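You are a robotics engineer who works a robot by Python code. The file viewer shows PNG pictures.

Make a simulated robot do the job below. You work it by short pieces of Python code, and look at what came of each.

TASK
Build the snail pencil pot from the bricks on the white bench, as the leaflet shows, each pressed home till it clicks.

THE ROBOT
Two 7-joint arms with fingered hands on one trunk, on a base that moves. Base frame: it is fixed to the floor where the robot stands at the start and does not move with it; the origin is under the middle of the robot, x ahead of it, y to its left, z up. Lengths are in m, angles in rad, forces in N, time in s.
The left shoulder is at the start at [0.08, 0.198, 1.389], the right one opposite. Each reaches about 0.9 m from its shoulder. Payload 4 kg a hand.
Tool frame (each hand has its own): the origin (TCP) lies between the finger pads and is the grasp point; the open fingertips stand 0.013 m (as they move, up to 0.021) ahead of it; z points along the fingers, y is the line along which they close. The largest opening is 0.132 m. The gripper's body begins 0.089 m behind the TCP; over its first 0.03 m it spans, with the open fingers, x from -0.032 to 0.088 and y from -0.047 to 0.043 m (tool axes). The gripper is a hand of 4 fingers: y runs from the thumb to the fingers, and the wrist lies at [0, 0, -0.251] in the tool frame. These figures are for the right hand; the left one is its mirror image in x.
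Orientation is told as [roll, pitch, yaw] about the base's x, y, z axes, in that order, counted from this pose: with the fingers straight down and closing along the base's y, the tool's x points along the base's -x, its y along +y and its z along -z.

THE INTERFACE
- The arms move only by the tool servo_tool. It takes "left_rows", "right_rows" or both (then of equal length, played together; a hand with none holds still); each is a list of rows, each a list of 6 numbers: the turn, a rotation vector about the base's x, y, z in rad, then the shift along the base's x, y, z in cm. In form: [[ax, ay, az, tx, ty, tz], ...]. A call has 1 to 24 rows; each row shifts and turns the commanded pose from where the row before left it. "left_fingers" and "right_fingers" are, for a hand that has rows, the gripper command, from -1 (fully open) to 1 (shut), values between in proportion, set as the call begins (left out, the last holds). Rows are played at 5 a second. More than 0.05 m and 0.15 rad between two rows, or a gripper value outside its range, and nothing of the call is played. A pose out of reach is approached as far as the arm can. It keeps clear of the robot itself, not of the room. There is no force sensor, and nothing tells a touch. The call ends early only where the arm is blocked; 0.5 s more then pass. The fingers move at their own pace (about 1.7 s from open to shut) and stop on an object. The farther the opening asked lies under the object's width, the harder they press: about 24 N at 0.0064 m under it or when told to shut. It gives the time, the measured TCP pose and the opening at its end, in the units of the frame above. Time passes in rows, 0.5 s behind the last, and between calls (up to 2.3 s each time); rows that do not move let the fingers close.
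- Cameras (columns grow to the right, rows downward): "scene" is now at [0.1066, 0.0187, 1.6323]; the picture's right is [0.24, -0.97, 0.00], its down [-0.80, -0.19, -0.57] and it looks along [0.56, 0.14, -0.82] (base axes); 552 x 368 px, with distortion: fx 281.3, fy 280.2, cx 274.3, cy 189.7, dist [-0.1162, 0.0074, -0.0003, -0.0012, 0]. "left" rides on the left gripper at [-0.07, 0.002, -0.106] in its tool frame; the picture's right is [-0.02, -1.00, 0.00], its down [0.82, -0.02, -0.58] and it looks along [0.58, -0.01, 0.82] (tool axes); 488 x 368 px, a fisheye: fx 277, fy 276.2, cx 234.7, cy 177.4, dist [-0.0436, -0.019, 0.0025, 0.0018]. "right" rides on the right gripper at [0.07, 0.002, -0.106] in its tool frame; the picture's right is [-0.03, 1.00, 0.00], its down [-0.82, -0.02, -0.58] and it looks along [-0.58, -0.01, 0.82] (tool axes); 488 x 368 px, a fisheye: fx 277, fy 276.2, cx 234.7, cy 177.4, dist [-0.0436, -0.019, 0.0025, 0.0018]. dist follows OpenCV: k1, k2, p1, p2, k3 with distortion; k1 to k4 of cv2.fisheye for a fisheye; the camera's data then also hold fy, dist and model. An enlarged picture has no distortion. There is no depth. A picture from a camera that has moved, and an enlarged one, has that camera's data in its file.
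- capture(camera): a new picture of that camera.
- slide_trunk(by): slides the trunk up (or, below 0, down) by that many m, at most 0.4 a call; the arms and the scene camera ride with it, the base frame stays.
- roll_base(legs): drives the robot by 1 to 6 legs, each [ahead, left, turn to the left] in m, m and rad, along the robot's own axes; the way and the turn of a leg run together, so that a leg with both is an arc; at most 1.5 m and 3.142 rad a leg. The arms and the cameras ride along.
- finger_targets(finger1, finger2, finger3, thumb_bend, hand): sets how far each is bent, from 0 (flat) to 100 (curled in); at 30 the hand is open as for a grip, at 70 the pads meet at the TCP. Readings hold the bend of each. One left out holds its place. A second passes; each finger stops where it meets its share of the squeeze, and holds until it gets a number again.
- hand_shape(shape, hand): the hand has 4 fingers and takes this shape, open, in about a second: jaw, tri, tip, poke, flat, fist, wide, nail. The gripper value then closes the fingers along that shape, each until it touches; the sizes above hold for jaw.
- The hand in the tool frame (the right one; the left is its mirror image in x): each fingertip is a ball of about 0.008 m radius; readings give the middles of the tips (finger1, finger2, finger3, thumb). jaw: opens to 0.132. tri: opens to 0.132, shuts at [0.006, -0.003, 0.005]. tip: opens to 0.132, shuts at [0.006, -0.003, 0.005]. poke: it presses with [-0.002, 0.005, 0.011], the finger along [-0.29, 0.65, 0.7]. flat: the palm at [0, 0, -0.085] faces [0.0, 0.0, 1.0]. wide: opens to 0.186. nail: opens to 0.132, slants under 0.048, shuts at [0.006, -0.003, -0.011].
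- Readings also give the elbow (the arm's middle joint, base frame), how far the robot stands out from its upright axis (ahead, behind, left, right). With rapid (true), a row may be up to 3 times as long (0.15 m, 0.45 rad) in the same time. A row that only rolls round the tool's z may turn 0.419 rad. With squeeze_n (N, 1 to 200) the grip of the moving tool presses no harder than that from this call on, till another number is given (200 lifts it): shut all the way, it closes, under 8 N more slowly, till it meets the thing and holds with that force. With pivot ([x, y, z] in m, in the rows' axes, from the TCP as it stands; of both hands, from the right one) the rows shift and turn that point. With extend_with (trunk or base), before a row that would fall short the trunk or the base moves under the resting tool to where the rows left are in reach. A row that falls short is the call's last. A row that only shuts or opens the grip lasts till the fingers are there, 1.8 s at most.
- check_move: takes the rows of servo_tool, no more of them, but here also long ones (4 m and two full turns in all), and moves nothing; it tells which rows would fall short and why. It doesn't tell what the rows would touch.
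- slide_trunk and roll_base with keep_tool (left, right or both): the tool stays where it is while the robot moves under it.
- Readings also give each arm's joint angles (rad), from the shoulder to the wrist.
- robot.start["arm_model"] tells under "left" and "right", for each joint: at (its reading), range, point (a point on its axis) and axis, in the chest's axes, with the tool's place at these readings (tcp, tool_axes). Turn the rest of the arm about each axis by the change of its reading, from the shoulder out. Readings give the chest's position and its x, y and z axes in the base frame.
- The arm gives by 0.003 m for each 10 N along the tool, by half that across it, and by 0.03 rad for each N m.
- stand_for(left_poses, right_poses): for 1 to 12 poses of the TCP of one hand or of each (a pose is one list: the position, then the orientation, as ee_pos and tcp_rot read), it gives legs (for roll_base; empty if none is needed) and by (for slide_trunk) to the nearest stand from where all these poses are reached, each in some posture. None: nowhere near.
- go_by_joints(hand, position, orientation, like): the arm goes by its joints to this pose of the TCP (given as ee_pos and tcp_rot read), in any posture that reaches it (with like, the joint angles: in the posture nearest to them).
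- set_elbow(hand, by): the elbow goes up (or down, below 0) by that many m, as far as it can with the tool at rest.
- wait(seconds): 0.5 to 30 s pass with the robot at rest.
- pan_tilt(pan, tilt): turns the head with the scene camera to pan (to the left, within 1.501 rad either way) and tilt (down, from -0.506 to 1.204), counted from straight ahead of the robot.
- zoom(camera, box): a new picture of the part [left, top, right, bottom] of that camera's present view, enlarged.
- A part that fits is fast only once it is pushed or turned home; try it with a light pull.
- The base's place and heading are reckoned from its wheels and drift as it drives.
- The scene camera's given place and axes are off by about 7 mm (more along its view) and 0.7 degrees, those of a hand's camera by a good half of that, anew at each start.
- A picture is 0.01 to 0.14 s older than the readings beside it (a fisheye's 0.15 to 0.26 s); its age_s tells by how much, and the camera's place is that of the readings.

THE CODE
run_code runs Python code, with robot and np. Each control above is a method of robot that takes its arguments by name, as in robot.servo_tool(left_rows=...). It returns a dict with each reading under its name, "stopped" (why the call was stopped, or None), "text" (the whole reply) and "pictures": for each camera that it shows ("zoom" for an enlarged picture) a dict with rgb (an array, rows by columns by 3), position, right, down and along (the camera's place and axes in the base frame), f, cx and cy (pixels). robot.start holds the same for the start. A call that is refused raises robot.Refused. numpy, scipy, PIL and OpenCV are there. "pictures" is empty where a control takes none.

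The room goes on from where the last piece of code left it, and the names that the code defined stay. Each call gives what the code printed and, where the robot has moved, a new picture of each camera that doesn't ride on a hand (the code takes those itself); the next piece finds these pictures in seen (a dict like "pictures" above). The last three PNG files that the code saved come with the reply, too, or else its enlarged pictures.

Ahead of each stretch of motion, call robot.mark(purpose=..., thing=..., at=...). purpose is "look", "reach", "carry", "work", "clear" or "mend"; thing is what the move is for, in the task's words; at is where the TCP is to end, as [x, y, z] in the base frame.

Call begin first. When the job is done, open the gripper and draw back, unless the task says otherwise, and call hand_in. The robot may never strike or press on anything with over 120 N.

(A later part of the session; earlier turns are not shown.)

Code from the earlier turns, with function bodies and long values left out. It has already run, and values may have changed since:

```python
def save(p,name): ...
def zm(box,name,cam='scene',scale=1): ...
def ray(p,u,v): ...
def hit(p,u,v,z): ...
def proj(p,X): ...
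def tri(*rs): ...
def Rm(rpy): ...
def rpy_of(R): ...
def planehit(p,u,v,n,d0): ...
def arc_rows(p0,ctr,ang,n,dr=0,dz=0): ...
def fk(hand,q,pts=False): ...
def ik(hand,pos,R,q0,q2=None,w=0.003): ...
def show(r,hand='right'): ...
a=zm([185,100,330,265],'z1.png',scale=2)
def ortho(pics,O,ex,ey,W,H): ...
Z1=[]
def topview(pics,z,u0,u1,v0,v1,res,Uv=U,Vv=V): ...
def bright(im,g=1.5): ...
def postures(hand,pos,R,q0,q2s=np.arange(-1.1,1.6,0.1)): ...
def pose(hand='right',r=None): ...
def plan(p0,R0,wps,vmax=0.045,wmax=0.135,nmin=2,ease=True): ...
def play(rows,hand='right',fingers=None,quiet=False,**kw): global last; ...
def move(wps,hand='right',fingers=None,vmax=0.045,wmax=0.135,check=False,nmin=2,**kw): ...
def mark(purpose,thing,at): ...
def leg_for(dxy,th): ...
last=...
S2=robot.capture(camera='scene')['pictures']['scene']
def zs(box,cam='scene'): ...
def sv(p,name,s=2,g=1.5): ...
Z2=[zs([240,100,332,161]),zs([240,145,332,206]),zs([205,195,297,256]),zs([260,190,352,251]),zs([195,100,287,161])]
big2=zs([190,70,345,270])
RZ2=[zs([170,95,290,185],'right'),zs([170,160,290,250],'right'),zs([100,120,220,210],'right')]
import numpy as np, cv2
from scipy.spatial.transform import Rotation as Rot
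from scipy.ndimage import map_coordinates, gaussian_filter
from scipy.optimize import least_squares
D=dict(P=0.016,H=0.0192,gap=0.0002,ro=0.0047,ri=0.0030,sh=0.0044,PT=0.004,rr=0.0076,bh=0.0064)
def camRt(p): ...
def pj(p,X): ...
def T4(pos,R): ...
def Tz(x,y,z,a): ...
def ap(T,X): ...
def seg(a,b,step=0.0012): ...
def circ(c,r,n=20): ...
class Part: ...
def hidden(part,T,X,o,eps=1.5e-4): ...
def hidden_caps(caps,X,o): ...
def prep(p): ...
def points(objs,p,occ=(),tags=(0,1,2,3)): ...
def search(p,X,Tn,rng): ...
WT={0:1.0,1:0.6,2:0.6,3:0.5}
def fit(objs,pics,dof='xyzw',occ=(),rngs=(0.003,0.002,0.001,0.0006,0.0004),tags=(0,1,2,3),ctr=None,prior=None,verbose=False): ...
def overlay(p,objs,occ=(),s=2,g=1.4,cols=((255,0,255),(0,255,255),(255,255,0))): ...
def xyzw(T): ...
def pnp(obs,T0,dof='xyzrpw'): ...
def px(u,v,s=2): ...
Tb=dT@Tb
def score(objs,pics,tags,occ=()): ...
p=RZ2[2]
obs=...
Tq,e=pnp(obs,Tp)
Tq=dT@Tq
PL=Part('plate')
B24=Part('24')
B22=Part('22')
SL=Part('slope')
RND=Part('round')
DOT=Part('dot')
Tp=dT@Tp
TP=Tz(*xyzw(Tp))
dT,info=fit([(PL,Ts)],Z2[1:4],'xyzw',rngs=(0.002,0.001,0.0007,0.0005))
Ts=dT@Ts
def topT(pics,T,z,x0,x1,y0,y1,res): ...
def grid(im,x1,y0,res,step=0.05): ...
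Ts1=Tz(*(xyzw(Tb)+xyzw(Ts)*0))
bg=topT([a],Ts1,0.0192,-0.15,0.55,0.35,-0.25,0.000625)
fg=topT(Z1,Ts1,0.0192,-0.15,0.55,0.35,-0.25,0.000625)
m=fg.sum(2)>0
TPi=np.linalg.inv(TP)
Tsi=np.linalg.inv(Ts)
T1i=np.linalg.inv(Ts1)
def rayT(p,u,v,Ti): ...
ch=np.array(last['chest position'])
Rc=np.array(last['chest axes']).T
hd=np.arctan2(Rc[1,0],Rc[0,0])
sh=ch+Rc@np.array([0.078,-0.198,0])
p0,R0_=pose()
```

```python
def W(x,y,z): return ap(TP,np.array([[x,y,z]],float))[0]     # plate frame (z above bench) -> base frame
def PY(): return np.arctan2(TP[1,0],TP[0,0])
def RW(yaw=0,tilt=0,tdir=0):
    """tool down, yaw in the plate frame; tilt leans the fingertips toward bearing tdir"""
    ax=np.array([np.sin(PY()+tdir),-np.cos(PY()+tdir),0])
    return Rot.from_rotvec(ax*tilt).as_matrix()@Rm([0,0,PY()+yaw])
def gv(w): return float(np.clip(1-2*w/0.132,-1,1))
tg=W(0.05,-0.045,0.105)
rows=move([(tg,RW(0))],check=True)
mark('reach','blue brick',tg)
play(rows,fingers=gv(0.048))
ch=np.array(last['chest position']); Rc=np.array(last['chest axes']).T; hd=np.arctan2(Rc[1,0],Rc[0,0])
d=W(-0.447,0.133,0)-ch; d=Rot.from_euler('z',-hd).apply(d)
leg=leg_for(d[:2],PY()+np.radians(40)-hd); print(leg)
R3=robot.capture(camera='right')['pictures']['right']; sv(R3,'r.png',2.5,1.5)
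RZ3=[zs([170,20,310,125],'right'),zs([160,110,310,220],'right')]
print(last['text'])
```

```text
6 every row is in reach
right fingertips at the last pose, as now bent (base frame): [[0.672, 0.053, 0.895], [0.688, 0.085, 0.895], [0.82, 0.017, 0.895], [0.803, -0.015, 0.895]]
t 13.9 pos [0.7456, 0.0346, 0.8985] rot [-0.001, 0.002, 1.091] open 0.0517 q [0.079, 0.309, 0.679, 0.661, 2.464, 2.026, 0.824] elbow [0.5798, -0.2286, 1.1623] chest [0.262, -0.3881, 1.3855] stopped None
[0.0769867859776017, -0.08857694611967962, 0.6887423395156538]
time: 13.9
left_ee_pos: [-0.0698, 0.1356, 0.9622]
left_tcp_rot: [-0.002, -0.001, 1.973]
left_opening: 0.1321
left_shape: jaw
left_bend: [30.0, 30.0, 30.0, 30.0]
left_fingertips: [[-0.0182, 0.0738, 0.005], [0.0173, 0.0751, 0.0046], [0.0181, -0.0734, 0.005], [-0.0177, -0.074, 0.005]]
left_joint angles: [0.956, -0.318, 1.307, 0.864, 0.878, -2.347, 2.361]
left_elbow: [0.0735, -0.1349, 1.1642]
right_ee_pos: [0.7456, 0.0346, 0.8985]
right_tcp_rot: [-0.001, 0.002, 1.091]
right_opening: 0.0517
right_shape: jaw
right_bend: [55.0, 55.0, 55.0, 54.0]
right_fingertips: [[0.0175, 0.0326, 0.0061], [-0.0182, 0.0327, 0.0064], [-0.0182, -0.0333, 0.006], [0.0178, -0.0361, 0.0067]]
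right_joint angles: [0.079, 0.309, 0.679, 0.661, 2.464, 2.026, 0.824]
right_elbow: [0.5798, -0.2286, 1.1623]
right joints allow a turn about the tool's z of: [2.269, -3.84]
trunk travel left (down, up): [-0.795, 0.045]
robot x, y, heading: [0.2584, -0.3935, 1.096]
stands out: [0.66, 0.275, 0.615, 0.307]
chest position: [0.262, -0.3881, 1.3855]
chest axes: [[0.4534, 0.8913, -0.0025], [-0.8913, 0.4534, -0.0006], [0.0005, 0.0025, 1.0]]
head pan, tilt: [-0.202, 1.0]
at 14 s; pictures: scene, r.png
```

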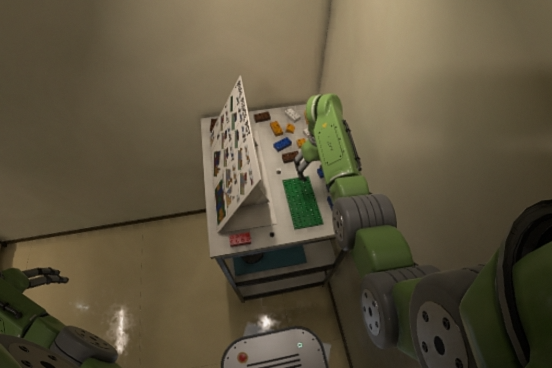

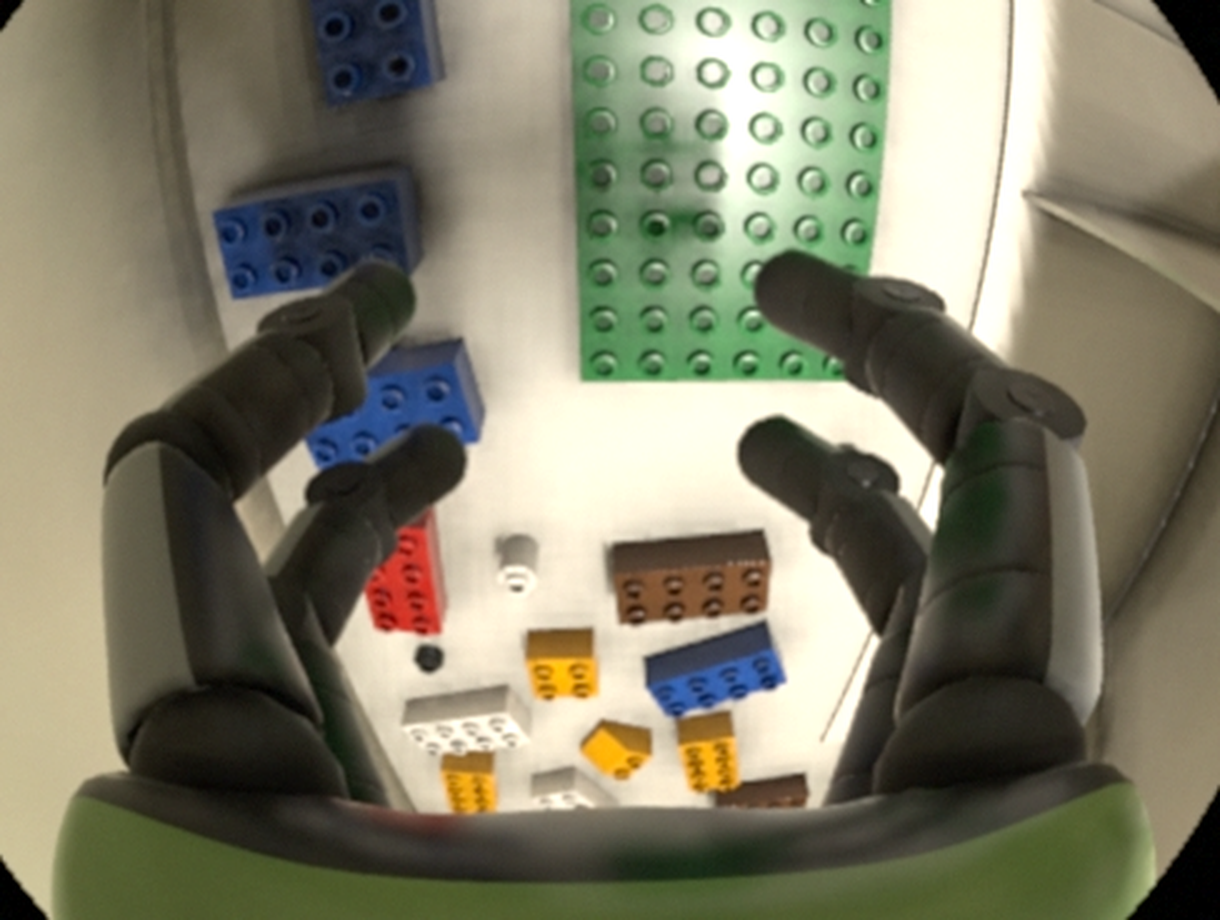

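```python
def finger_caps(hand='right',r=None):
    r=r or last; p,R=pose(hand,r); caps=[]
    for t in r[hand+'_fingertips']:
        t=np.array(t); sg=np.sign(t[1]) if abs(t[1])>1e-4 else 1
        k=np.array([0.018*np.sign(t[0]),sg*0.056,-0.04]); b_=np.array([0.018*np.sign(t[0]),sg*0.035,-0.09])
        for s in np.linspace(0,1,12): caps.append((p+R@(t+(k-t)*s),0.0092+0.005*min(1,s*2.5)))
        for s in np.linspace(0,1,8): caps.append((p+R@(k+(b_-k)*s),0.0145))
    return caps
HE=np.eye(4)   # correction of the right camera, in the tool frame
def Ttool(hand='right',r=None): return T4(*pose(hand,r))
def fixcam(p,Tt,he):
    q=dict(p); R,t=camRt(p['raw'] if 'raw' in p else p); M=Tt@he@np.linalg.inv(Tt)
    q['raw']=p.get('raw',{k:p[k] for k in('right','down','along','position')}); q['Tt']=Tt
    R2_=R@M[:3,:3].T; q.update(right=R2_[0],down=R2_[1],along=R2_[2],position=ap(M,t[None])[0]); return q
FULL={}
def hz(X,pad=8,minsz=78,hand='right'):
    """hand-camera enlargement round the points X"""
    key=(hand,last['time'])
    if key not in FULL: FULL[key]=robot.capture(camera=hand)['pictures'][hand]
    uv=proj(FULL[key],X); lo=uv.min(0)-pad; hi=uv.max(0)+pad; c=(lo+hi)/2; s=np.maximum(hi-lo,minsz)/2
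    box=[max(0,c[0]-s[0]),max(0,c[1]-s[1]),min(488,c[0]+s[0]),min(368,c[1]+s[1])]
    p=fixcam(zs([int(round(x)) for x in box],hand),Ttool(hand),HE if hand=='right' else np.eye(4)); p['caps']=finger_caps(hand); return p
MAP=dict(brown1=(B24,0.188,-0.004,94),blue4=(B24,0.253,0.012,115),orange1=(B24,0.345,0.021,9),slope=(SL,0.334,-0.035,70),brown2=(B24,0.42,0.066,95),
 white2=(B24,0.408,-0.06,25),orange2=(B24,0.384,-0.128,-3),white1=(B24,0.305,-0.12,108),o22=(B22,0.247,-0.06,0),dot2=(DOT,0.24,-0.127,0),red1=(B24,0.18,-0.137,-3),
 round1=(RND,0.173,-0.08,0),round2=(RND,0.132,0.053,0),blue3=(B24,0.10,-0.125,99),blue2=(B24,0.033,-0.137,90),blue1=(B24,-0.035,-0.105,5),red2=(B24,-0.102,0.22,90),dot1=(DOT,-0.105,0.122,0),brown3=(B24,0.412,0.262,-8))
OBJ={k:[v[0],Tz(v[1],v[2],0,np.radians(v[3]))] for k,v in MAP.items()}   # poses in the plate frame
OBJ['blue1'][1]=Tz(*(xyzw(TPi@Tq)*[1,1,0,1]))
def wobj(k): return (OBJ[k][0],TP@OBJ[k][1])
for p in RZ3: p['caps']=finger_caps()
dT,info=fit([(PL,TP)],RZ3,'xyzrpw',rngs=(0.002,0.001,0.0006,0.0004)); T3=dT@TP; print(info,xyzw(T3),Rot.from_matrix(T3[:3,:3]).as_euler('xyz'))
pa=hz(np.array([W(0.15,0.07,0),W(0.15,-0.17,0),W(0.43,0.1,0.02),W(0.43,-0.17,0.02)]))
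pb=hz(np.array([W(-0.03,-0.05,0),W(-0.03,-0.18,0),W(0.13,-0.05,0.02),W(0.13,-0.18,0.02)]))
save(overlay(pa,[wobj(k) for k in OBJ]),'z1.png'); save(overlay(pb,[wobj(k) for k in OBJ]),'z2.png')
sv(zs([280,115,345,180]),'z3.png')
CAL=[dict(pics=RZ2[:2],Tt=None),dict(pics=RZ3,Tt=Ttool())]
```

```text
{'n': 1265, 'inl': 0.77, 'rms': 0.133, 'd': array([ 1.05, -0.65,  0.96, -0.87, -0.52, -0.12]), 'sd': array([0.1 , 0.16, 0.72, 0.48, 0.54, 0.07])} [0.6831 0.0103 0.7969 1.0886] [-0.0151  0.0093  1.0886]
at 14 s; pictures: z1.png, z2.png, z3.png
```

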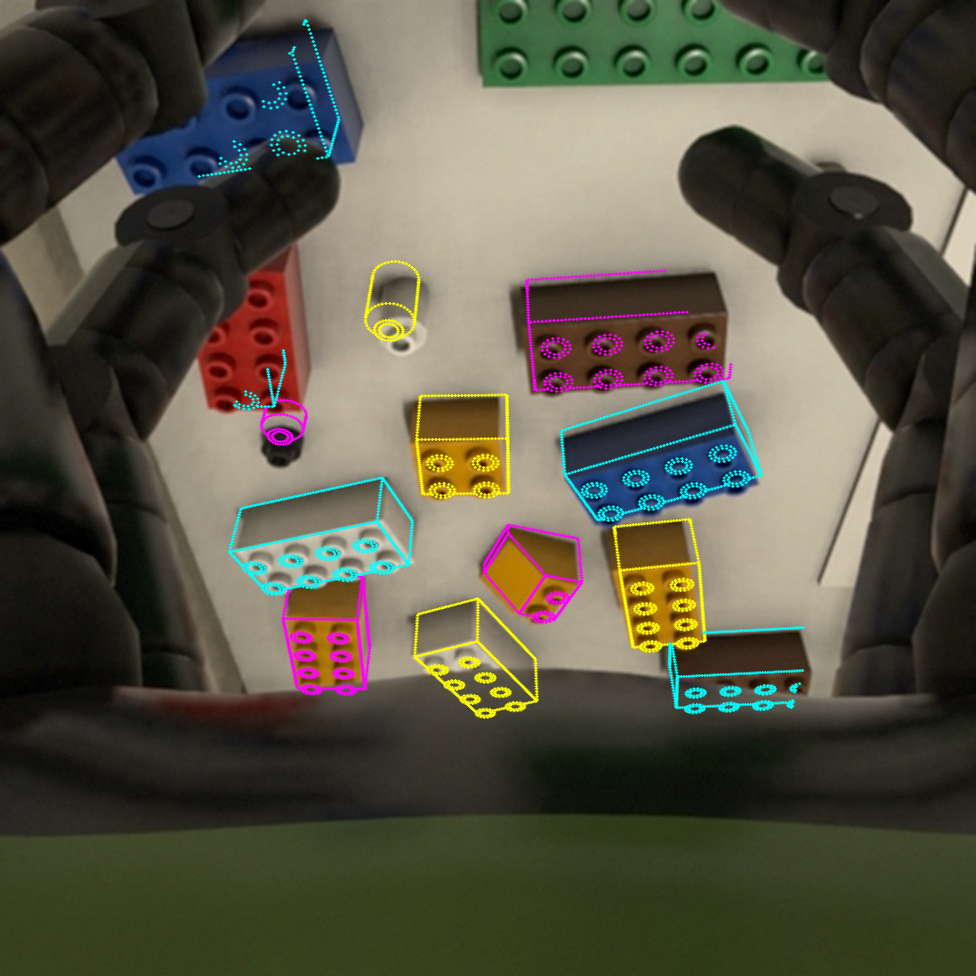

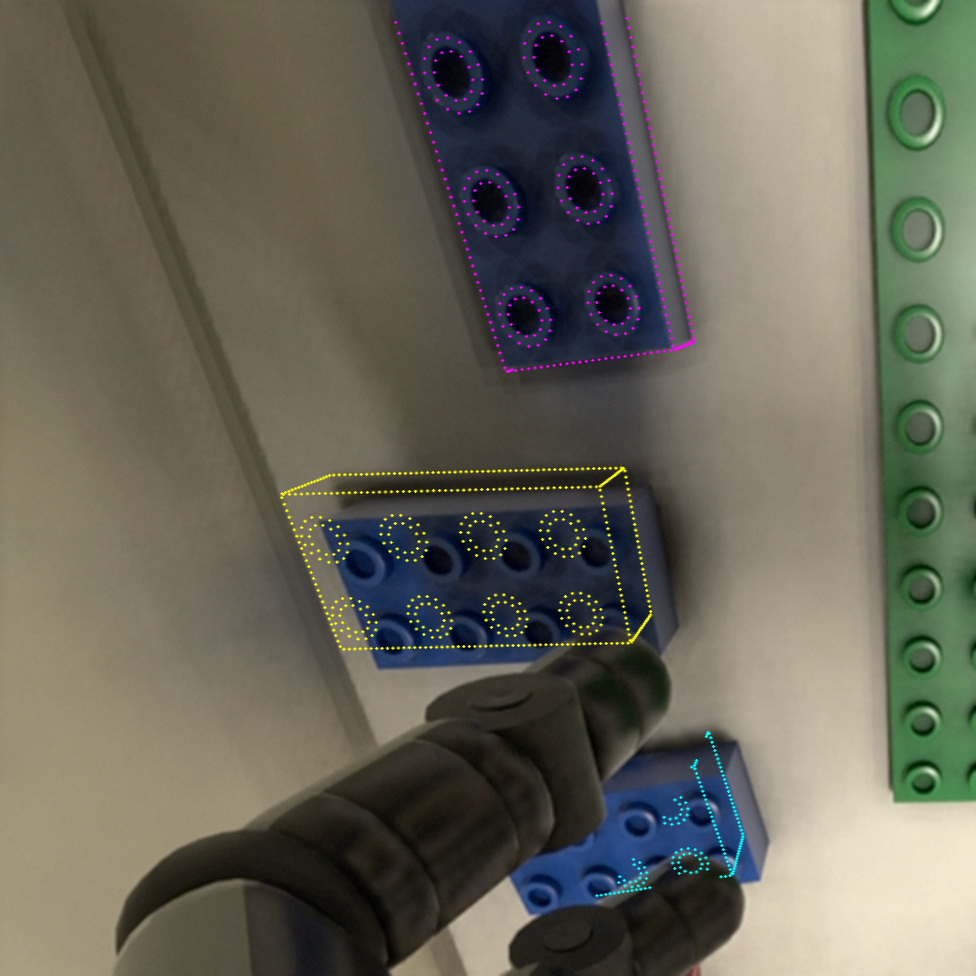

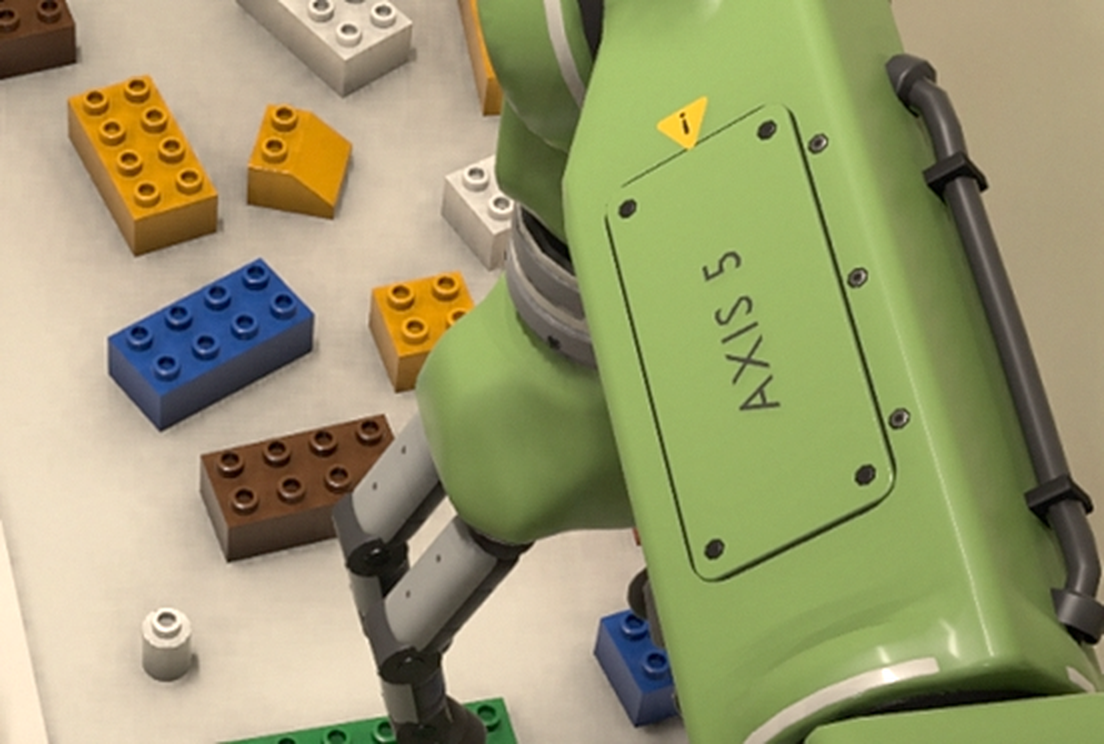

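```python
def refit(k,pics,rngs=(0.003,0.002,0.001,0.0006),dof=None,quiet=False):
    q,T=wobj(k); dof=dof or ('xy' if q.round else 'xyw')
    occ=[wobj(j) for j in OBJ if j!=k and np.linalg.norm(OBJ[j][1][:3,3]-OBJ[k][1][:3,3])<0.1]
    dT,info=fit([(q,T)],pics,dof,occ=occ,rngs=rngs); OBJ[k][1]=np.linalg.inv(TP)@dT@T
    if not quiet: print(k,info,(xyzw(OBJ[k][1])*[1,1,1,57.3]).round(4))
for k,d in dict(blue2=(0.005,0.007),blue3=(0.005,0.007),red1=(0.003,0.008),round1=(0.006,0.005),dot2=(0.014,0.0)).items(): OBJ[k][1][:2,3]+=d
for k in ['brown1','blue4','orange1','slope','white1','o22','round1','dot2','brown2','white2','orange2']: refit(k,[pa],rngs=(0.003,0.002,0.001,0.0007))
for k in ['blue1','blue2','blue3']: refit(k,[pb])
save(overlay(pa,[wobj(k) for k in OBJ]),'z1.png'); save(overlay(pb,[wobj(k) for k in OBJ]),'z2.png')
o1,d1=rayT(a,572/2,15/2,T1i); o2,d2=rayT(big2,744/2,60/2,Tsi)
s=np.linalg.solve(np.stack([d1[:2],-d2[:2]],1),(o2-o1)[:2]); print('wall corner',(o1+s[0]*d1)[:2])
mark('reach','blue brick',pose()[0])
last=robot.roll_base(legs=[leg],keep_tool='right'); print(last['text'])
last=robot.pan_tilt(pan=-0.9,tilt=1.05)
```

```text
brown1 {'n': 388, 'inl': 0.59, 'rms': 0.153, 'd': array([2.41, 0.53, 0.  , 0.  , 0.  , 0.92]), 'sd': array([0.1 , 0.1 , 0.29])} [ 0.1896 -0.0059  0.     94.9264]
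blue4 {'n': 485, 'inl': 0.5, 'rms': 0.137, 'd': array([ 1.67,  3.8 ,  0.  ,  0.  ,  0.  , -1.75]), 'sd': array([0.09, 0.11, 0.29])} [  0.2571   0.0123   0.     113.2602]
orange1 {'n': 438, 'inl': 0.29, 'rms': 0.164, 'd': array([ 0.55,  0.01,  0.  ,  0.  ,  0.  , -0.11]), 'sd': array([0.17, 0.23, 0.37])} [0.3453 0.0205 0.     8.8895]
slope {'n': 263, 'inl': 0.44, 'rms': 0.145, 'd': array([ 2.41,  0.37,  0.  ,  0.  ,  0.  , -3.94]), 'sd': array([0.15, 0.18, 0.66])} [ 0.3354 -0.037   0.     66.0685]
white1 {'n': 477, 'inl': 0.48, 'rms': 0.144, 'd': array([-2.93, -0.15,  0.  ,  0.  ,  0.  ,  0.28]), 'sd': array([0.1 , 0.11, 0.29])} [  0.3035  -0.1175   0.     108.2904]
o22 {'n': 306, 'inl': 0.36, 'rms': 0.147, 'd': array([ 2.4, -0.1,  0. ,  0. ,  0. ,  3.2]), 'sd': array([0.14, 0.16, 0.49])} [ 0.248  -0.0622  0.      3.2017]
round1 {'n': 150, 'inl': 0.64, 'rms': 0.15, 'd': array([ 1.56, -0.76,  0.  ,  0.  ,  0.  ,  0.  ]), 'sd': array([0.15, 0.18])} [ 0.1791 -0.0767  0.     -0.    ]
dot2 {'n': 118, 'inl': 0.48, 'rms': 0.121, 'd': array([ 3.35, -0.79,  0.  ,  0.  ,  0.  ,  0.  ]), 'sd': array([0.18, 0.19])} [ 0.2549 -0.1303  0.     -0.    ]
brown2 {'n': 383, 'inl': 0.27, 'rms': 0.155, 'd': array([ 0.3 , -0.04,  0.  ,  0.  ,  0.  ,  4.48]), 'sd': array([0.17, 0.33, 0.56])} [ 0.4201  0.0657  0.     99.4905]
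white2 {'n': 480, 'inl': 0.4, 'rms': 0.137, 'd': array([ 0.62, -1.85,  0.  ,  0.  ,  0.  ,  1.25]), 'sd': array([0.13, 0.19, 0.28])} [ 0.4066 -0.0614  0.     26.2526]
orange2 {'n': 470, 'inl': 0.3, 'rms': 0.161, 'd': array([ 0.46, -0.09,  0.  ,  0.  ,  0.  , -2.28]), 'sd': array([0.18, 0.26, 0.27])} [ 0.3841 -0.1284  0.     -5.277 ]
blue1 {'n': 331, 'inl': 0.76, 'rms': 0.156, 'd': array([-0.02, -0.43,  0.  ,  0.  ,  0.  , -0.01]), 'sd': array([0.09, 0.09, 0.3 ])} [-0.0366 -0.1052  0.      4.9688]
blue2 {'n': 488, 'inl': 0.66, 'rms': 0.143, 'd': array([ 0.85, -1.15,  0.  ,  0.  ,  0.  ,  1.56]), 'sd': array([0.08, 0.06, 0.18])} [ 0.0374 -0.1313  0.     91.5716]
blue3 {'n': 193, 'inl': 0.77, 'rms': 0.135, 'd': array([-1.34, -2.52,  0.  ,  0.  ,  0.  , -0.25]), 'sd': array([0.13, 0.19, 0.34])} [ 0.1021 -0.118   0.     98.7536]
wall corner [ 0.4471 -0.1749]
time: 19.9
left_ee_pos: [-0.2378, -0.1417, 0.9623]
left_tcp_rot: [-0.001, -0.002, 2.681]
left_opening: 0.1321
left_shape: jaw
left_bend: [30.0, 30.0, 30.0, 30.0]
left_fingertips: [[-0.0182, 0.0738, 0.005], [0.0173, 0.0751, 0.0046], [0.0181, -0.0734, 0.005], [-0.0177, -0.074, 0.005]]
left_joint angles: [0.953, -0.304, 1.274, 0.883, 0.878, -2.351, 2.367]
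left_elbow: [0.0472, -0.2595, 1.1649]
right_ee_pos: [0.7367, 0.0394, 0.8983]
right_tcp_rot: [0.005, -0.002, 1.114]
right_opening: 0.0483
right_shape: jaw
right_bend: [56.0, 56.0, 56.0, 55.0]
right_fingertips: [[0.0181, 0.0325, 0.006], [-0.0176, 0.0314, 0.0048], [-0.0183, -0.0322, 0.0048], [0.0189, -0.0314, 0.005]]
right_joint angles: [0.948, -0.614, 1.108, 1.293, 2.347, 2.234, 0.522]
right_elbow: [0.5367, -0.1948, 1.1221]
trunk travel left (down, up): [-0.798, 0.042]
robot x, y, heading: [0.359, -0.3289, 1.804]
stands out: [0.401, 0.275, 0.614, 0.526]
chest position: [0.3567, -0.3278, 1.3881]
chest axes: [[-0.2349, 0.972, -0.0011], [-0.972, -0.2349, 0.0], [-0.0003, 0.0011, 1.0]]
head pan, tilt: [-0.202, 1.0]
at 21 s; pictures: scene, z1.png, z2.png
```

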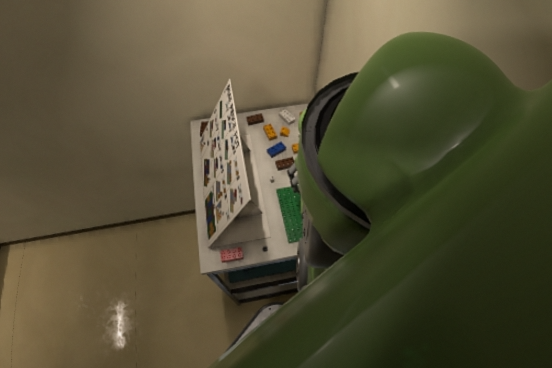

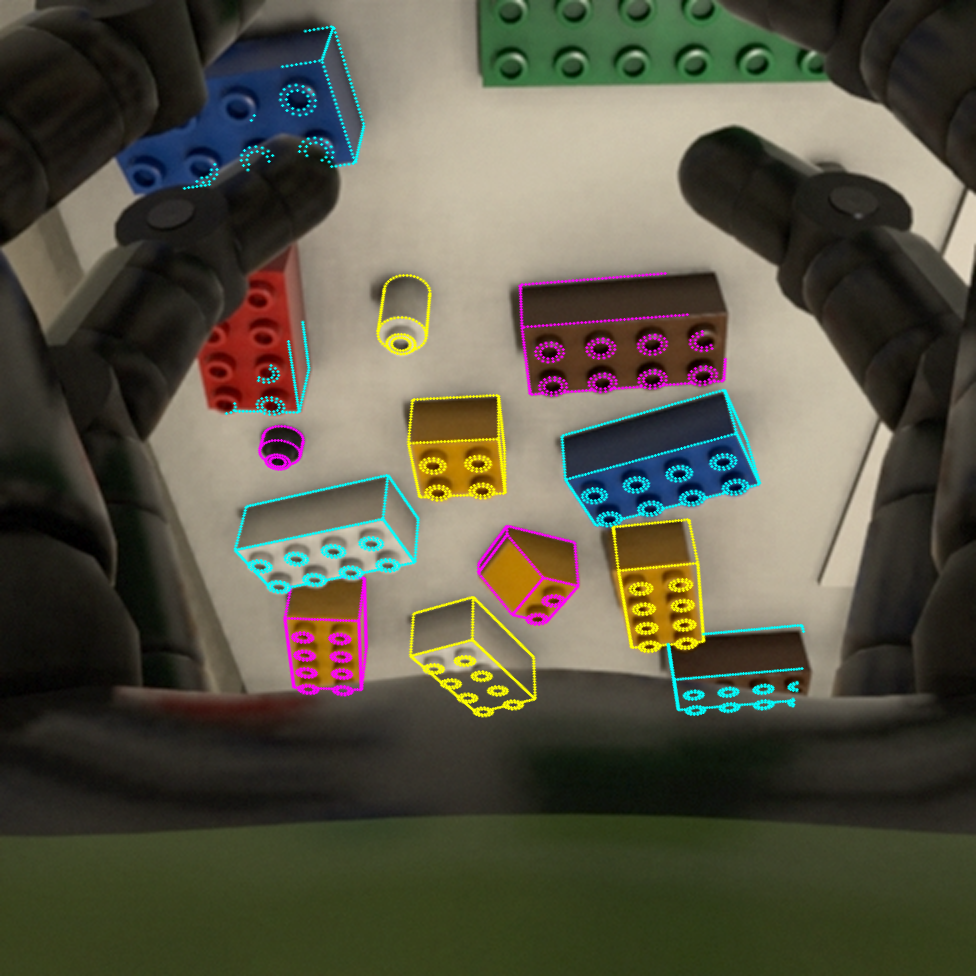

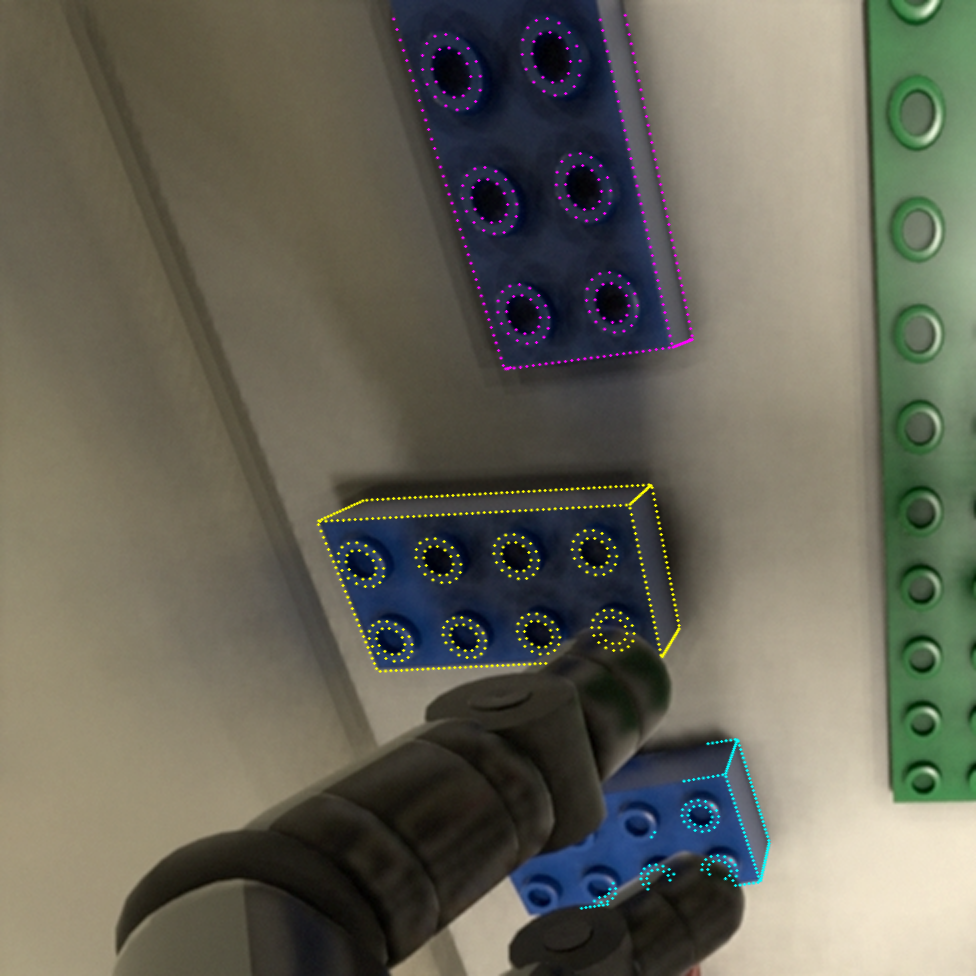

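```python
Tg=Ttool()@np.linalg.inv(CAL[1]['Tt'])@TP; TP=Tz(*xyzw(Tg)); TP[2,3]=0.796
pc=[hz(np.array([W(-0.02,0.055,0),W(-0.02,-0.055,0),W(0.04,0.055,0),W(0.04,-0.055,0)])),hz(np.array([W(0.1,0.055,0),W(0.1,-0.055,0),W(0.04,0.055,0),W(0.04,-0.055,0)]))]
dT,info=fit([(PL,TP)],pc,'xyw',rngs=(0.004,0.003,0.002,0.001),tags=(0,)); print(info); TP=dT@TP
dT,info=fit([(PL,TP)],pc,'xyzw',rngs=(0.001,0.0006,0.0004)); print(info); TP=dT@TP; print(xyzw(TP))
save(overlay(pc[1],[(PL,TP)]),'z1.png')
def chest():
    Rc=np.array(last['chest axes']).T; return np.array(last['chest position']),Rc
def inP(X): return ap(np.linalg.inv(TP),np.atleast_2d(X))[0]
ch,Rc=chest(); print('robot',inP(ch),np.degrees(np.arctan2(Rc[1,0],Rc[0,0])-PY()),'shoulder',inP(ch+Rc@np.array([0.078,-0.198,0])),'tcp',inP(pose()[0]))
pb=hz(np.array([W(-0.03,-0.05,0),W(-0.03,-0.18,0),W(0.13,-0.05,0.02),W(0.13,-0.18,0.02)]))
save(overlay(pb,[wobj(k) for k in OBJ]),'z2.png')
```

```text
{'n': 361, 'inl': 0.83, 'rms': 0.078, 'd': array([ 2.57,  2.18,  0.  ,  0.  ,  0.  , -0.32]), 'sd': array([0.06, 0.1 , 0.07])}
{'n': 2230, 'inl': 0.61, 'rms': 0.157, 'd': array([-0.17, -0.33,  0.63,  0.  ,  0.  ,  0.02]), 'sd': array([0.05, 0.07, 0.17, 0.06])}
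[0.6753 0.0167 0.7966 1.1086]
robot [-0.4509  0.1319  0.5915] 40.064990802412105 shoulder [-0.2638  0.0305  0.5915] tcp [ 0.0475 -0.0445  0.102 ]
at 21 s; pictures: z1.png, z2.png
```

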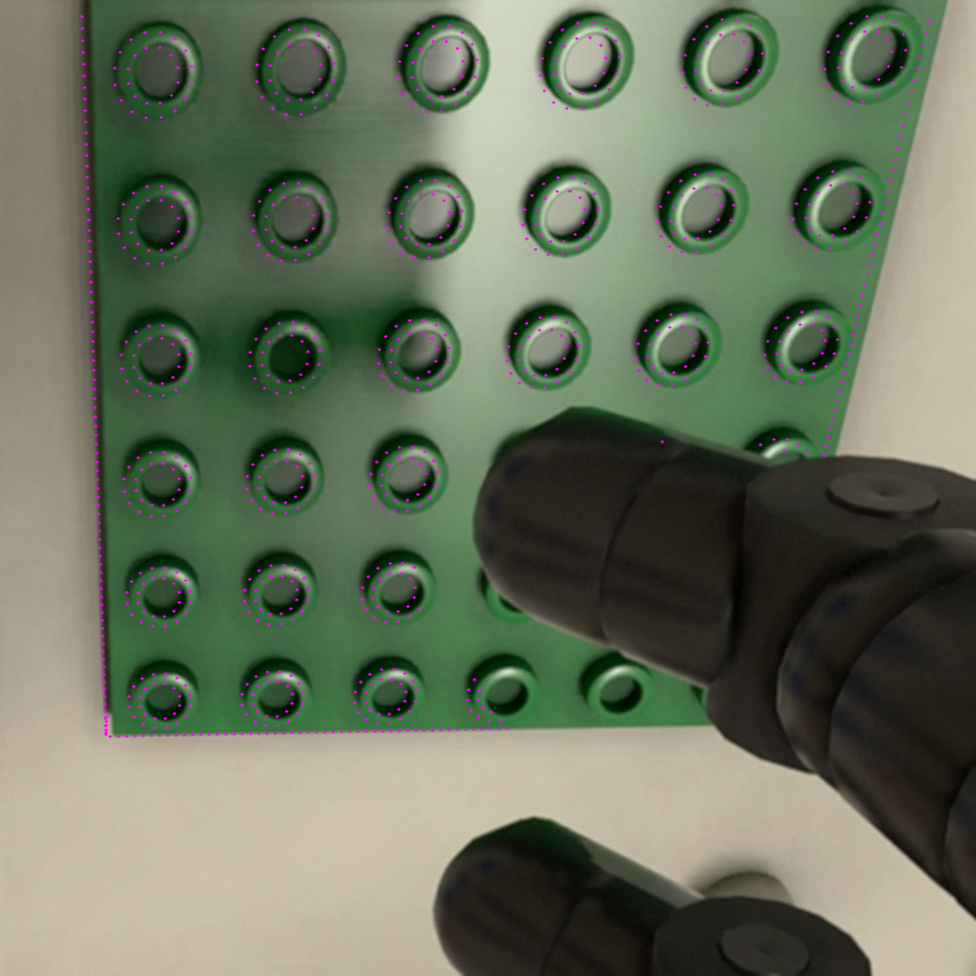

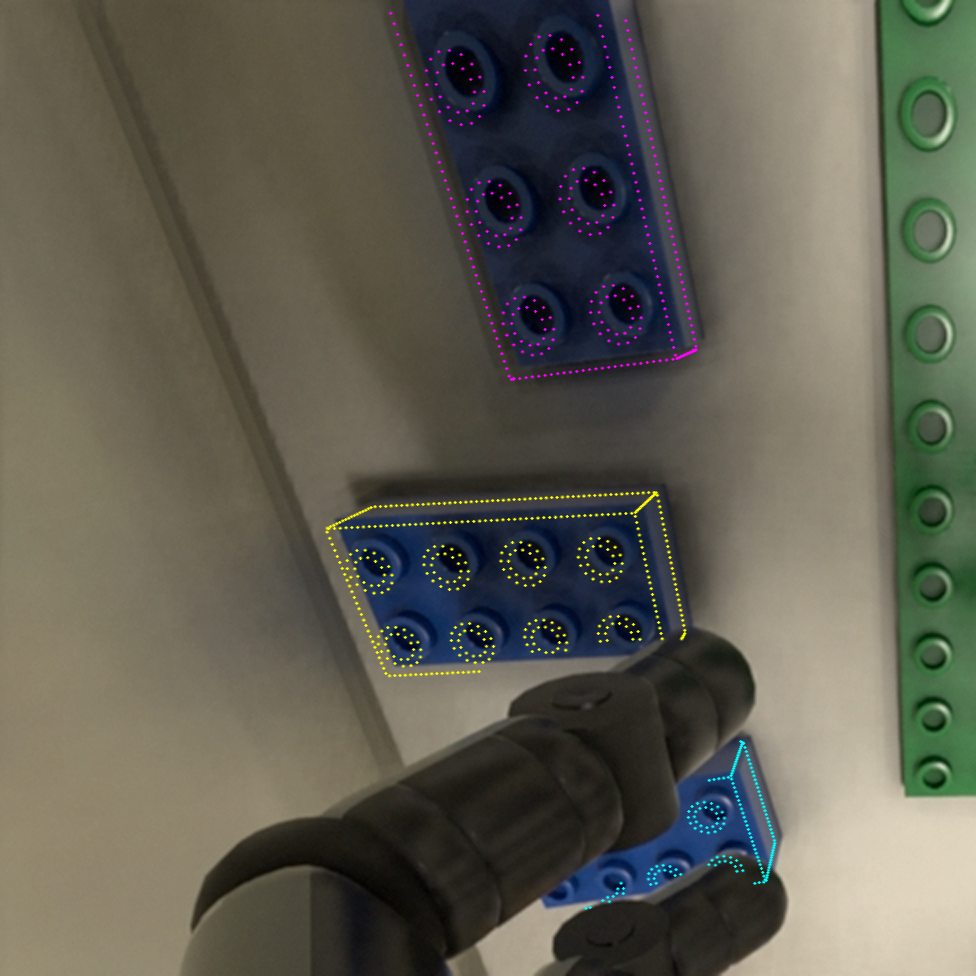

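```python
lib2=r'''
def grads(p):
    if 'gr' not in p:
        gs=[np.gradient(ch) for ch in prep(p)]
        p['gr']=[sum(g[1]*g[1] for g in gs),sum(g[0]*g[1] for g in gs),sum(g[0]*g[0] for g in gs)]
    return p['gr']
def gscore(p,X,nn,w,cap=0.7):
    uv=pj(p,X); c=[uv[...,1],uv[...,0]]; a,b,d=[map_coordinates(g,c,order=1,mode='nearest') for g in grads(p)]
    gn=np.sqrt(np.maximum(a*nn[:,0]**2+2*b*nn[:,0]*nn[:,1]+d*nn[:,1]**2,0)); gt=np.sqrt(np.maximum(a*nn[:,1]**2-2*b*nn[:,0]*nn[:,1]+d*nn[:,0]**2,0))
    v=np.maximum(gn-0.7*gt,0); return (w*v/(v+cap)).sum(-1)
def gsearch(objs,pics,occ=(),rng=0.003,step=0.0003,yaws=(0,),zs_=(0,),ctr=None,tags=(0,1,2,3),maxpts=700):
    c0=np.mean([T[:3,3] for q,T in objs],0) if ctr is None else np.array(ctr); data=[]
    for p in pics:
        X,Tn,tag=points(objs,p,occ,tags)
        if len(X)<3: continue
        if len(X)>maxpts: i=np.random.RandomState(0).choice(len(X),maxpts,replace=False); X,Tn,tag=X[i],Tn[i],tag[i]
        t=pj(p,X+Tn*1e-4)-pj(p,X); t/=np.linalg.norm(t,axis=1,keepdims=True); data.append((p,X,np.c_[-t[:,1],t[:,0]],np.array([WT[k] for k in tag])))
    g=np.arange(-rng,rng+1e-9,step); G=np.array([[x,y,0] for x in g for y in g]); best=(-1,None)
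    for a in yaws:
        R=Rot.from_euler('z',a).as_matrix()
        for z in zs_:
            s=sum(gscore(p,((X-c0)@R.T+c0)[None]+(G+[0,0,z])[:,None],nn,w) for p,X,nn,w in data); k=s.argmax()
            if s[k]>best[0]: best=(s[k],T4(c0+G[k]+[0,0,z]-R@c0,R))
    return best[1],best[0]/sum(d[3].sum() for d in data)
def gfit(objs,pics,dof='xyzw',occ=(),rng=0.003,yaws=(0,),zs_=(0,),ctr=None,prior=None,tags=(0,1,2,3),step=0.0003):
    d0,s=gsearch(objs,pics,occ,rng,step,yaws,zs_,ctr,tags)
    o2=[(q,d0@T) for q,T in objs]
    d1,info=fit(o2,pics,dof,occ,rngs=(0.0006,0.0004,0.0003,0.0003),ctr=ctr,prior=prior,tags=tags); M=d1@d0
    c0=np.mean([T[:3,3] for q,T in objs],0) if ctr is None else np.array(ctr)
    info['d']=np.r_[(ap(M,c0[None])[0]-c0)*1000,np.degrees(Rot.from_matrix(M[:3,:3]).as_rotvec())].round(2)
    info['s']=round(float(gsearch([(q,M@T) for q,T in objs],pics,occ,0,1,tags=tags)[1]),3)
    return M,info
'''
open('lib2.py','w').write(lib2); exec(lib2)
import time; t0=time.time()
dT,info=gfit([(PL,TP)],pc,'xyzw',yaws=np.radians([-.4,0,.4]),zs_=(-.001,0,.001)); print(info,time.time()-t0); TP=dT@TP; print(xyzw(TP))
dT,info=fit([(PL,TP)],pc,'xyzrpw',rngs=(0.0004,0.0003,0.0003)); print(info)
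save(overlay(pc[1],[(PL,TP)]),'z1.png');save(overlay(pb,[wobj(k) for k in OBJ]),'z2.png')
```

```text
{'n': 2402, 'inl': 0.83, 'rms': 0.15, 'd': array([-1.1 ,  0.16,  1.08,  0.  ,  0.  , -0.08]), 'sd': array([0.04, 0.06, 0.13, 0.04]), 's': 0.562} 1.7745640277862549
[0.6742 0.0168 0.7977 1.1071]
{'n': 2400, 'inl': 0.83, 'rms': 0.147, 'd': array([ 0.03,  0.04, -0.1 , -0.08,  0.34,  0.06]), 'sd': array([0.04, 0.06, 0.18, 0.18, 0.15, 0.05])}
at 21 s; pictures: z1.png, z2.png
```

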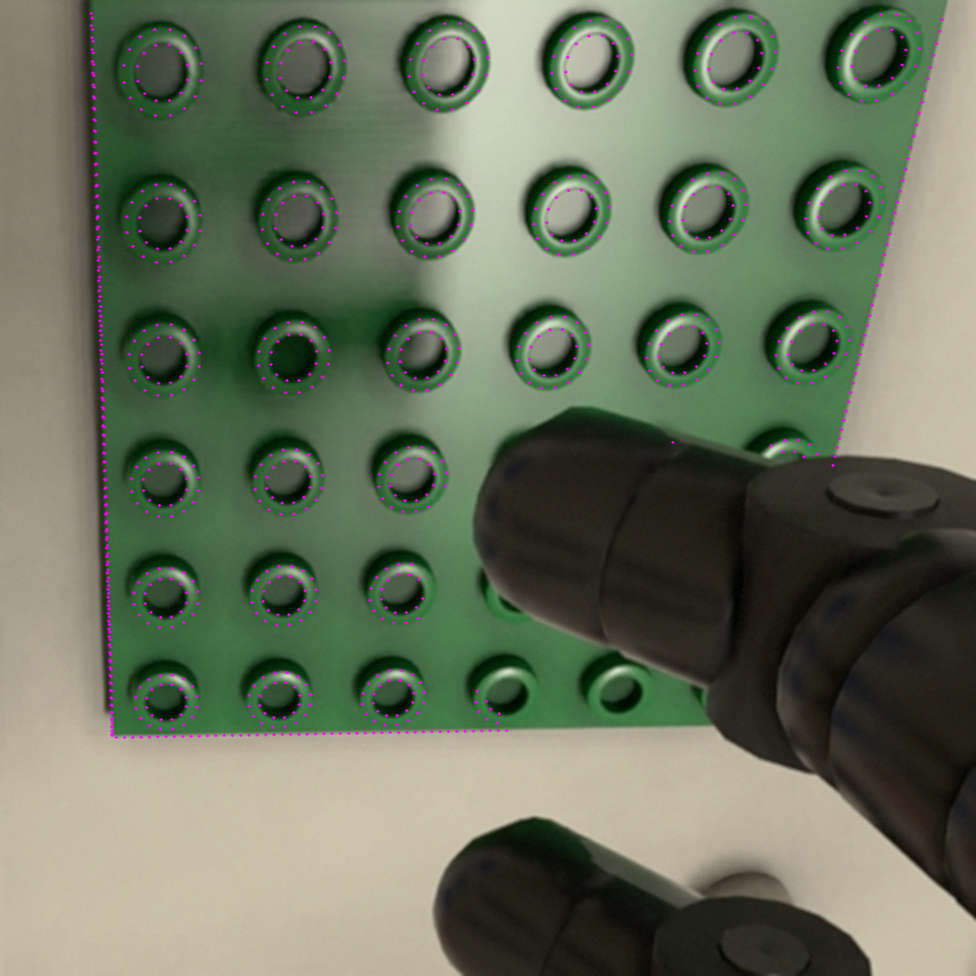

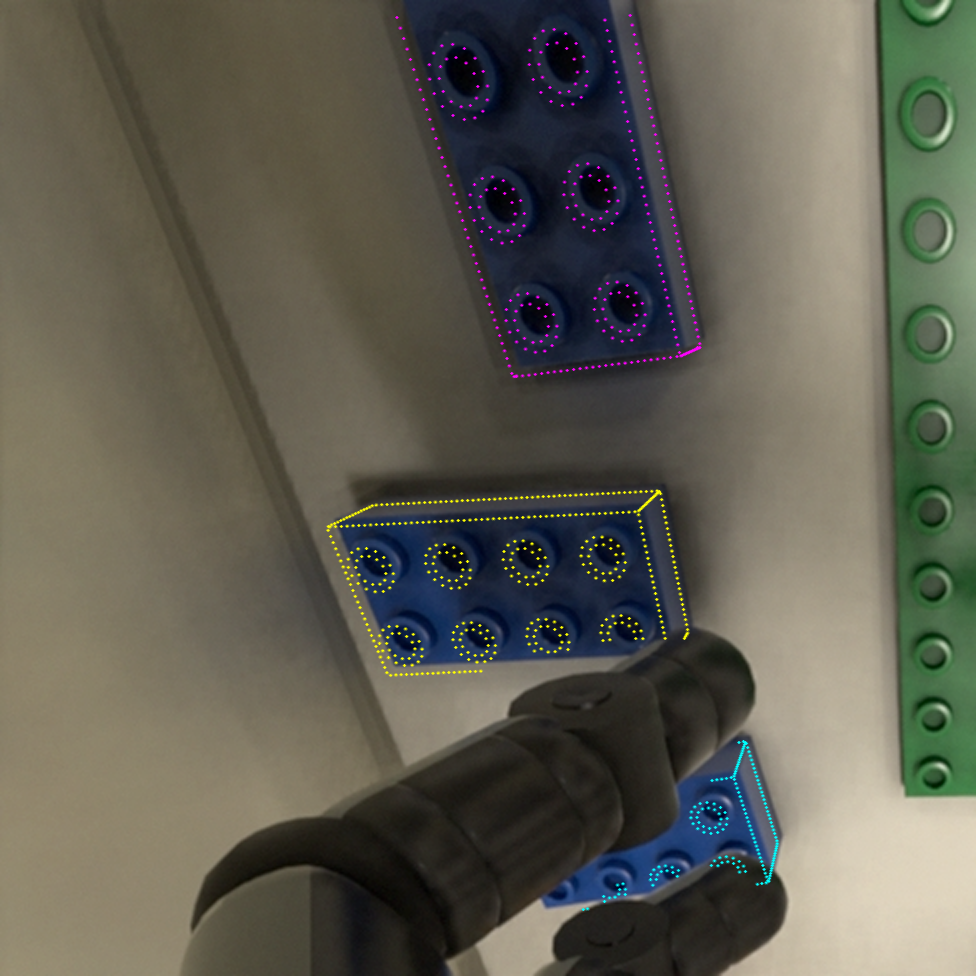

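```python
def tipsW(hand='right',r=None):
    r=r or last; return ap(Ttool(hand,r),np.array(r[hand+'_fingertips']))
tw=tipsW(); pt=hz(tw,pad=45)
def drawballs(p,C,im,s=2,rad=0.008):
    o=np.array(p['position'])
    for c in C:
        d=c-o; L=np.linalg.norm(d); d/=L; e1=np.cross(d,[0,0,1.]);e1/=np.linalg.norm(e1);e2=np.cross(d,e1); an=np.linspace(0,2*np.pi,40)
        for u,v in (pj(p,c+rad*(np.outer(np.cos(an),e1)+np.outer(np.sin(an),e2)))+.5)*s-.5: cv2.circle(im,(int(u*16),int(v*16)),18,(255,60,60),-1,cv2.LINE_AA,4)
    return im
im=overlay(pt,[],s=2,g=2.2); save(drawballs(pt,tw,im),'z1.png')
CAL.append(dict(pics=pc,Tt=Ttool(),stand=1))
```

```text
at 21 s; pictures: z1.png
```

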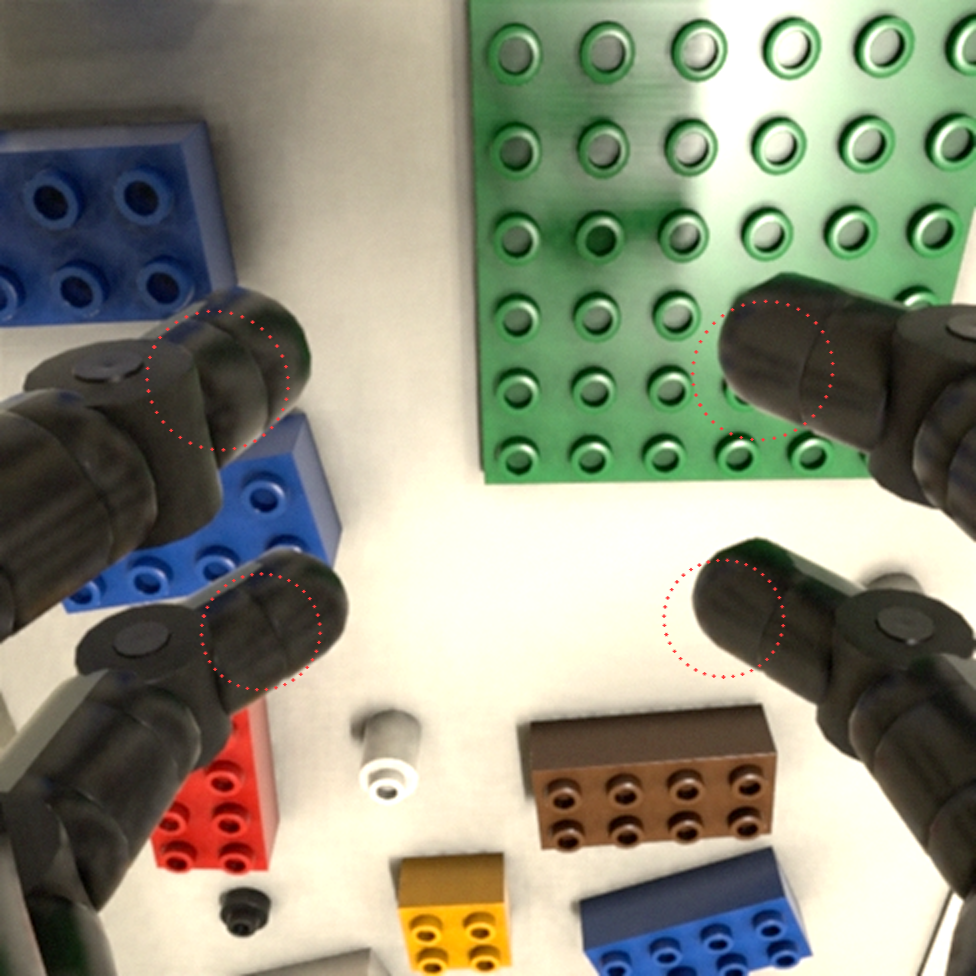

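```python
TIPOBS=[(pt,np.array(last['right_fingertips']),np.array([px(789,346),px(752,598),px(289,607),px(241,357)]))]
VIEWS=[]
def add_view(pics,objs,stand,TPg,occ=()):
    """objs in the plate frame; keeps the edge matches for the calibration"""
    ow=[(q,TPg@T) for q,T in objs]
    dT,info=gfit(ow,pics,'xyzrpw',occ=occ,rng=0.0015,zs_=(-.001,0,.001))
    Tn_=dT@TPg; ow=[(q,Tn_@T) for q,T in objs]; d2,_=fit(ow,pics,'xyzrpw',occ,rngs=(0.0003,))
    ob=[]
    for p,X,f,n,w,sc in fit.obs:
        e=((pj(p,ap(d2,X))-f)*n).sum(1)/sc*1000; m=np.where((np.abs(e)<0.3)&(w>0.2))[0]
        if len(m)>250: m=np.random.RandomState(1).choice(m,250,replace=False)
        ob.append(({k:v for k,v in p.items() if k not in('rgb','lg','gr','caps')},ap(np.linalg.inv(Tn_),X[m]),f[m],n[m],w[m],sc[m]))
    VIEWS.append(dict(ob=ob,stand=stand,TP=Tn_)); return info
def T6(v): return T4(v[:3],Rot.from_rotvec(v[3:]).as_matrix())
CAMP=T4([0.07,0.002,-0.106],np.eye(3))
def calibrate(verbose=True):
    global HE
    stands=sorted({v['stand'] for v in VIEWS}); ns=len(stands); nv=len(VIEWS)
    x0=np.r_[np.zeros(6),np.concatenate([xyzw([v for v in VIEWS if v['stand']==s][-1]['TP']) for s in stands]),np.zeros(6*nv)]
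    def he(x): return CAMP@T6(x[:6])@np.linalg.inv(CAMP)
    def f(x):
        H_=he(x); e=[x[:3]/0.003,x[3:6]/0.005]
        for k,v in enumerate(VIEWS):
            nz=x[6+4*ns+6*k:12+4*ns+6*k]; e+=[nz[:3]/0.0004,nz[3:]/0.0015]; si=stands.index(v['stand']); Tpl=Tz(*x[6+4*si:10+4*si])
            for p,X,fp,n,w,sc in v['ob']:
                q=fixcam(p,p['Tt'],T6(nz)@H_); e.append(((pj(q,ap(Tpl,X))-fp)*n).sum(1)/sc*np.sqrt(w)/0.0005)
        for p,tt,uv in TIPOBS:
            q=fixcam(p,p['Tt'],H_); e.append((pj(q,ap(p['Tt'],tt))-uv).ravel()/2.5)
        for si in range(1,ns): e.append([(x[8+4*si]-x[8])/0.0007])
        return np.concatenate(e)
    s=least_squares(f,x0,x_scale=0.001); HE=he(s.x); cov=np.linalg.inv(s.jac.T@s.jac)
    if verbose:
        print('HE mm/deg',(s.x[:3]*1000).round(2),np.degrees(s.x[3:6]).round(2),'sd',(np.sqrt(np.diag(cov))[:6]*([1e3]*3+[57.3]*3)).round(2))
        print('view noise',(s.x[6+4*ns:].reshape(-1,6)*([1e3]*6)).round(1))
    return {st:Tz(*s.x[6+4*i:10+4*i]) for i,st in enumerate(stands)}
def toolfromraw(p):   # tool pose that belongs to an early picture
    Rn,tn=camRt(pt['raw']); Tc=np.linalg.inv(pt['Tt'])@T4(tn,Rn.T); R,t=camRt(p); return T4(t,R.T)@np.linalg.inv(Tc)
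I4=np.eye(4)
v0=[fixcam(p,toolfromraw(p),I4) for p in RZ2[:2]]; v1=[fixcam(p,toolfromraw(p),I4) for p in RZ3]
print(add_view(v0,[(PL,I4)],0,Tp)); print(add_view(v1,[(PL,I4)],0,T3)); print(add_view(pc,[(PL,I4)],1,TP))
res=calibrate(); print({k:xyzw(v) for k,v in res.items()})
```

```text
{'n': 3448, 'inl': 0.87, 'rms': 0.142, 'd': array([-0.  , -0.  ,  0.  ,  0.  ,  0.01,  0.  ]), 'sd': array([0.07, 0.1 , 0.16, 0.07, 0.1 , 0.03]), 's': 0.575}
{'n': 1297, 'inl': 0.85, 'rms': 0.134, 'd': array([ 0.76,  1.61, -0.16,  0.53,  0.6 , -0.02]), 'sd': array([0.08, 0.13, 0.54, 0.28, 0.4 , 0.07]), 's': 0.558}
{'n': 2400, 'inl': 0.82, 'rms': 0.146, 'd': array([ 0.03,  0.04, -0.1 , -0.08,  0.34,  0.06]), 'sd': array([0.04, 0.06, 0.18, 0.18, 0.15, 0.05]), 's': 0.564}
HE mm/deg [-2.21 -2.8  -0.92] [ 0.24 -0.19  0.09] sd [0.6  0.43 0.96 0.11 0.09 0.16]
view noise [[-0.7 -0.2 -0.   0.5 -0.1  0.8]
 [ 0.8  0.2 -0.1 -0.5  0.2 -0.9]
 [ 0.  -0.   0.2  0.3 -0.3 -0. ]]
{0: array([0.6879, 0.0122, 0.7977, 1.0882]), 1: array([0.6789, 0.0179, 0.7983, 1.1065])}
at 21 s; pictures: none, as the robot has not moved
```

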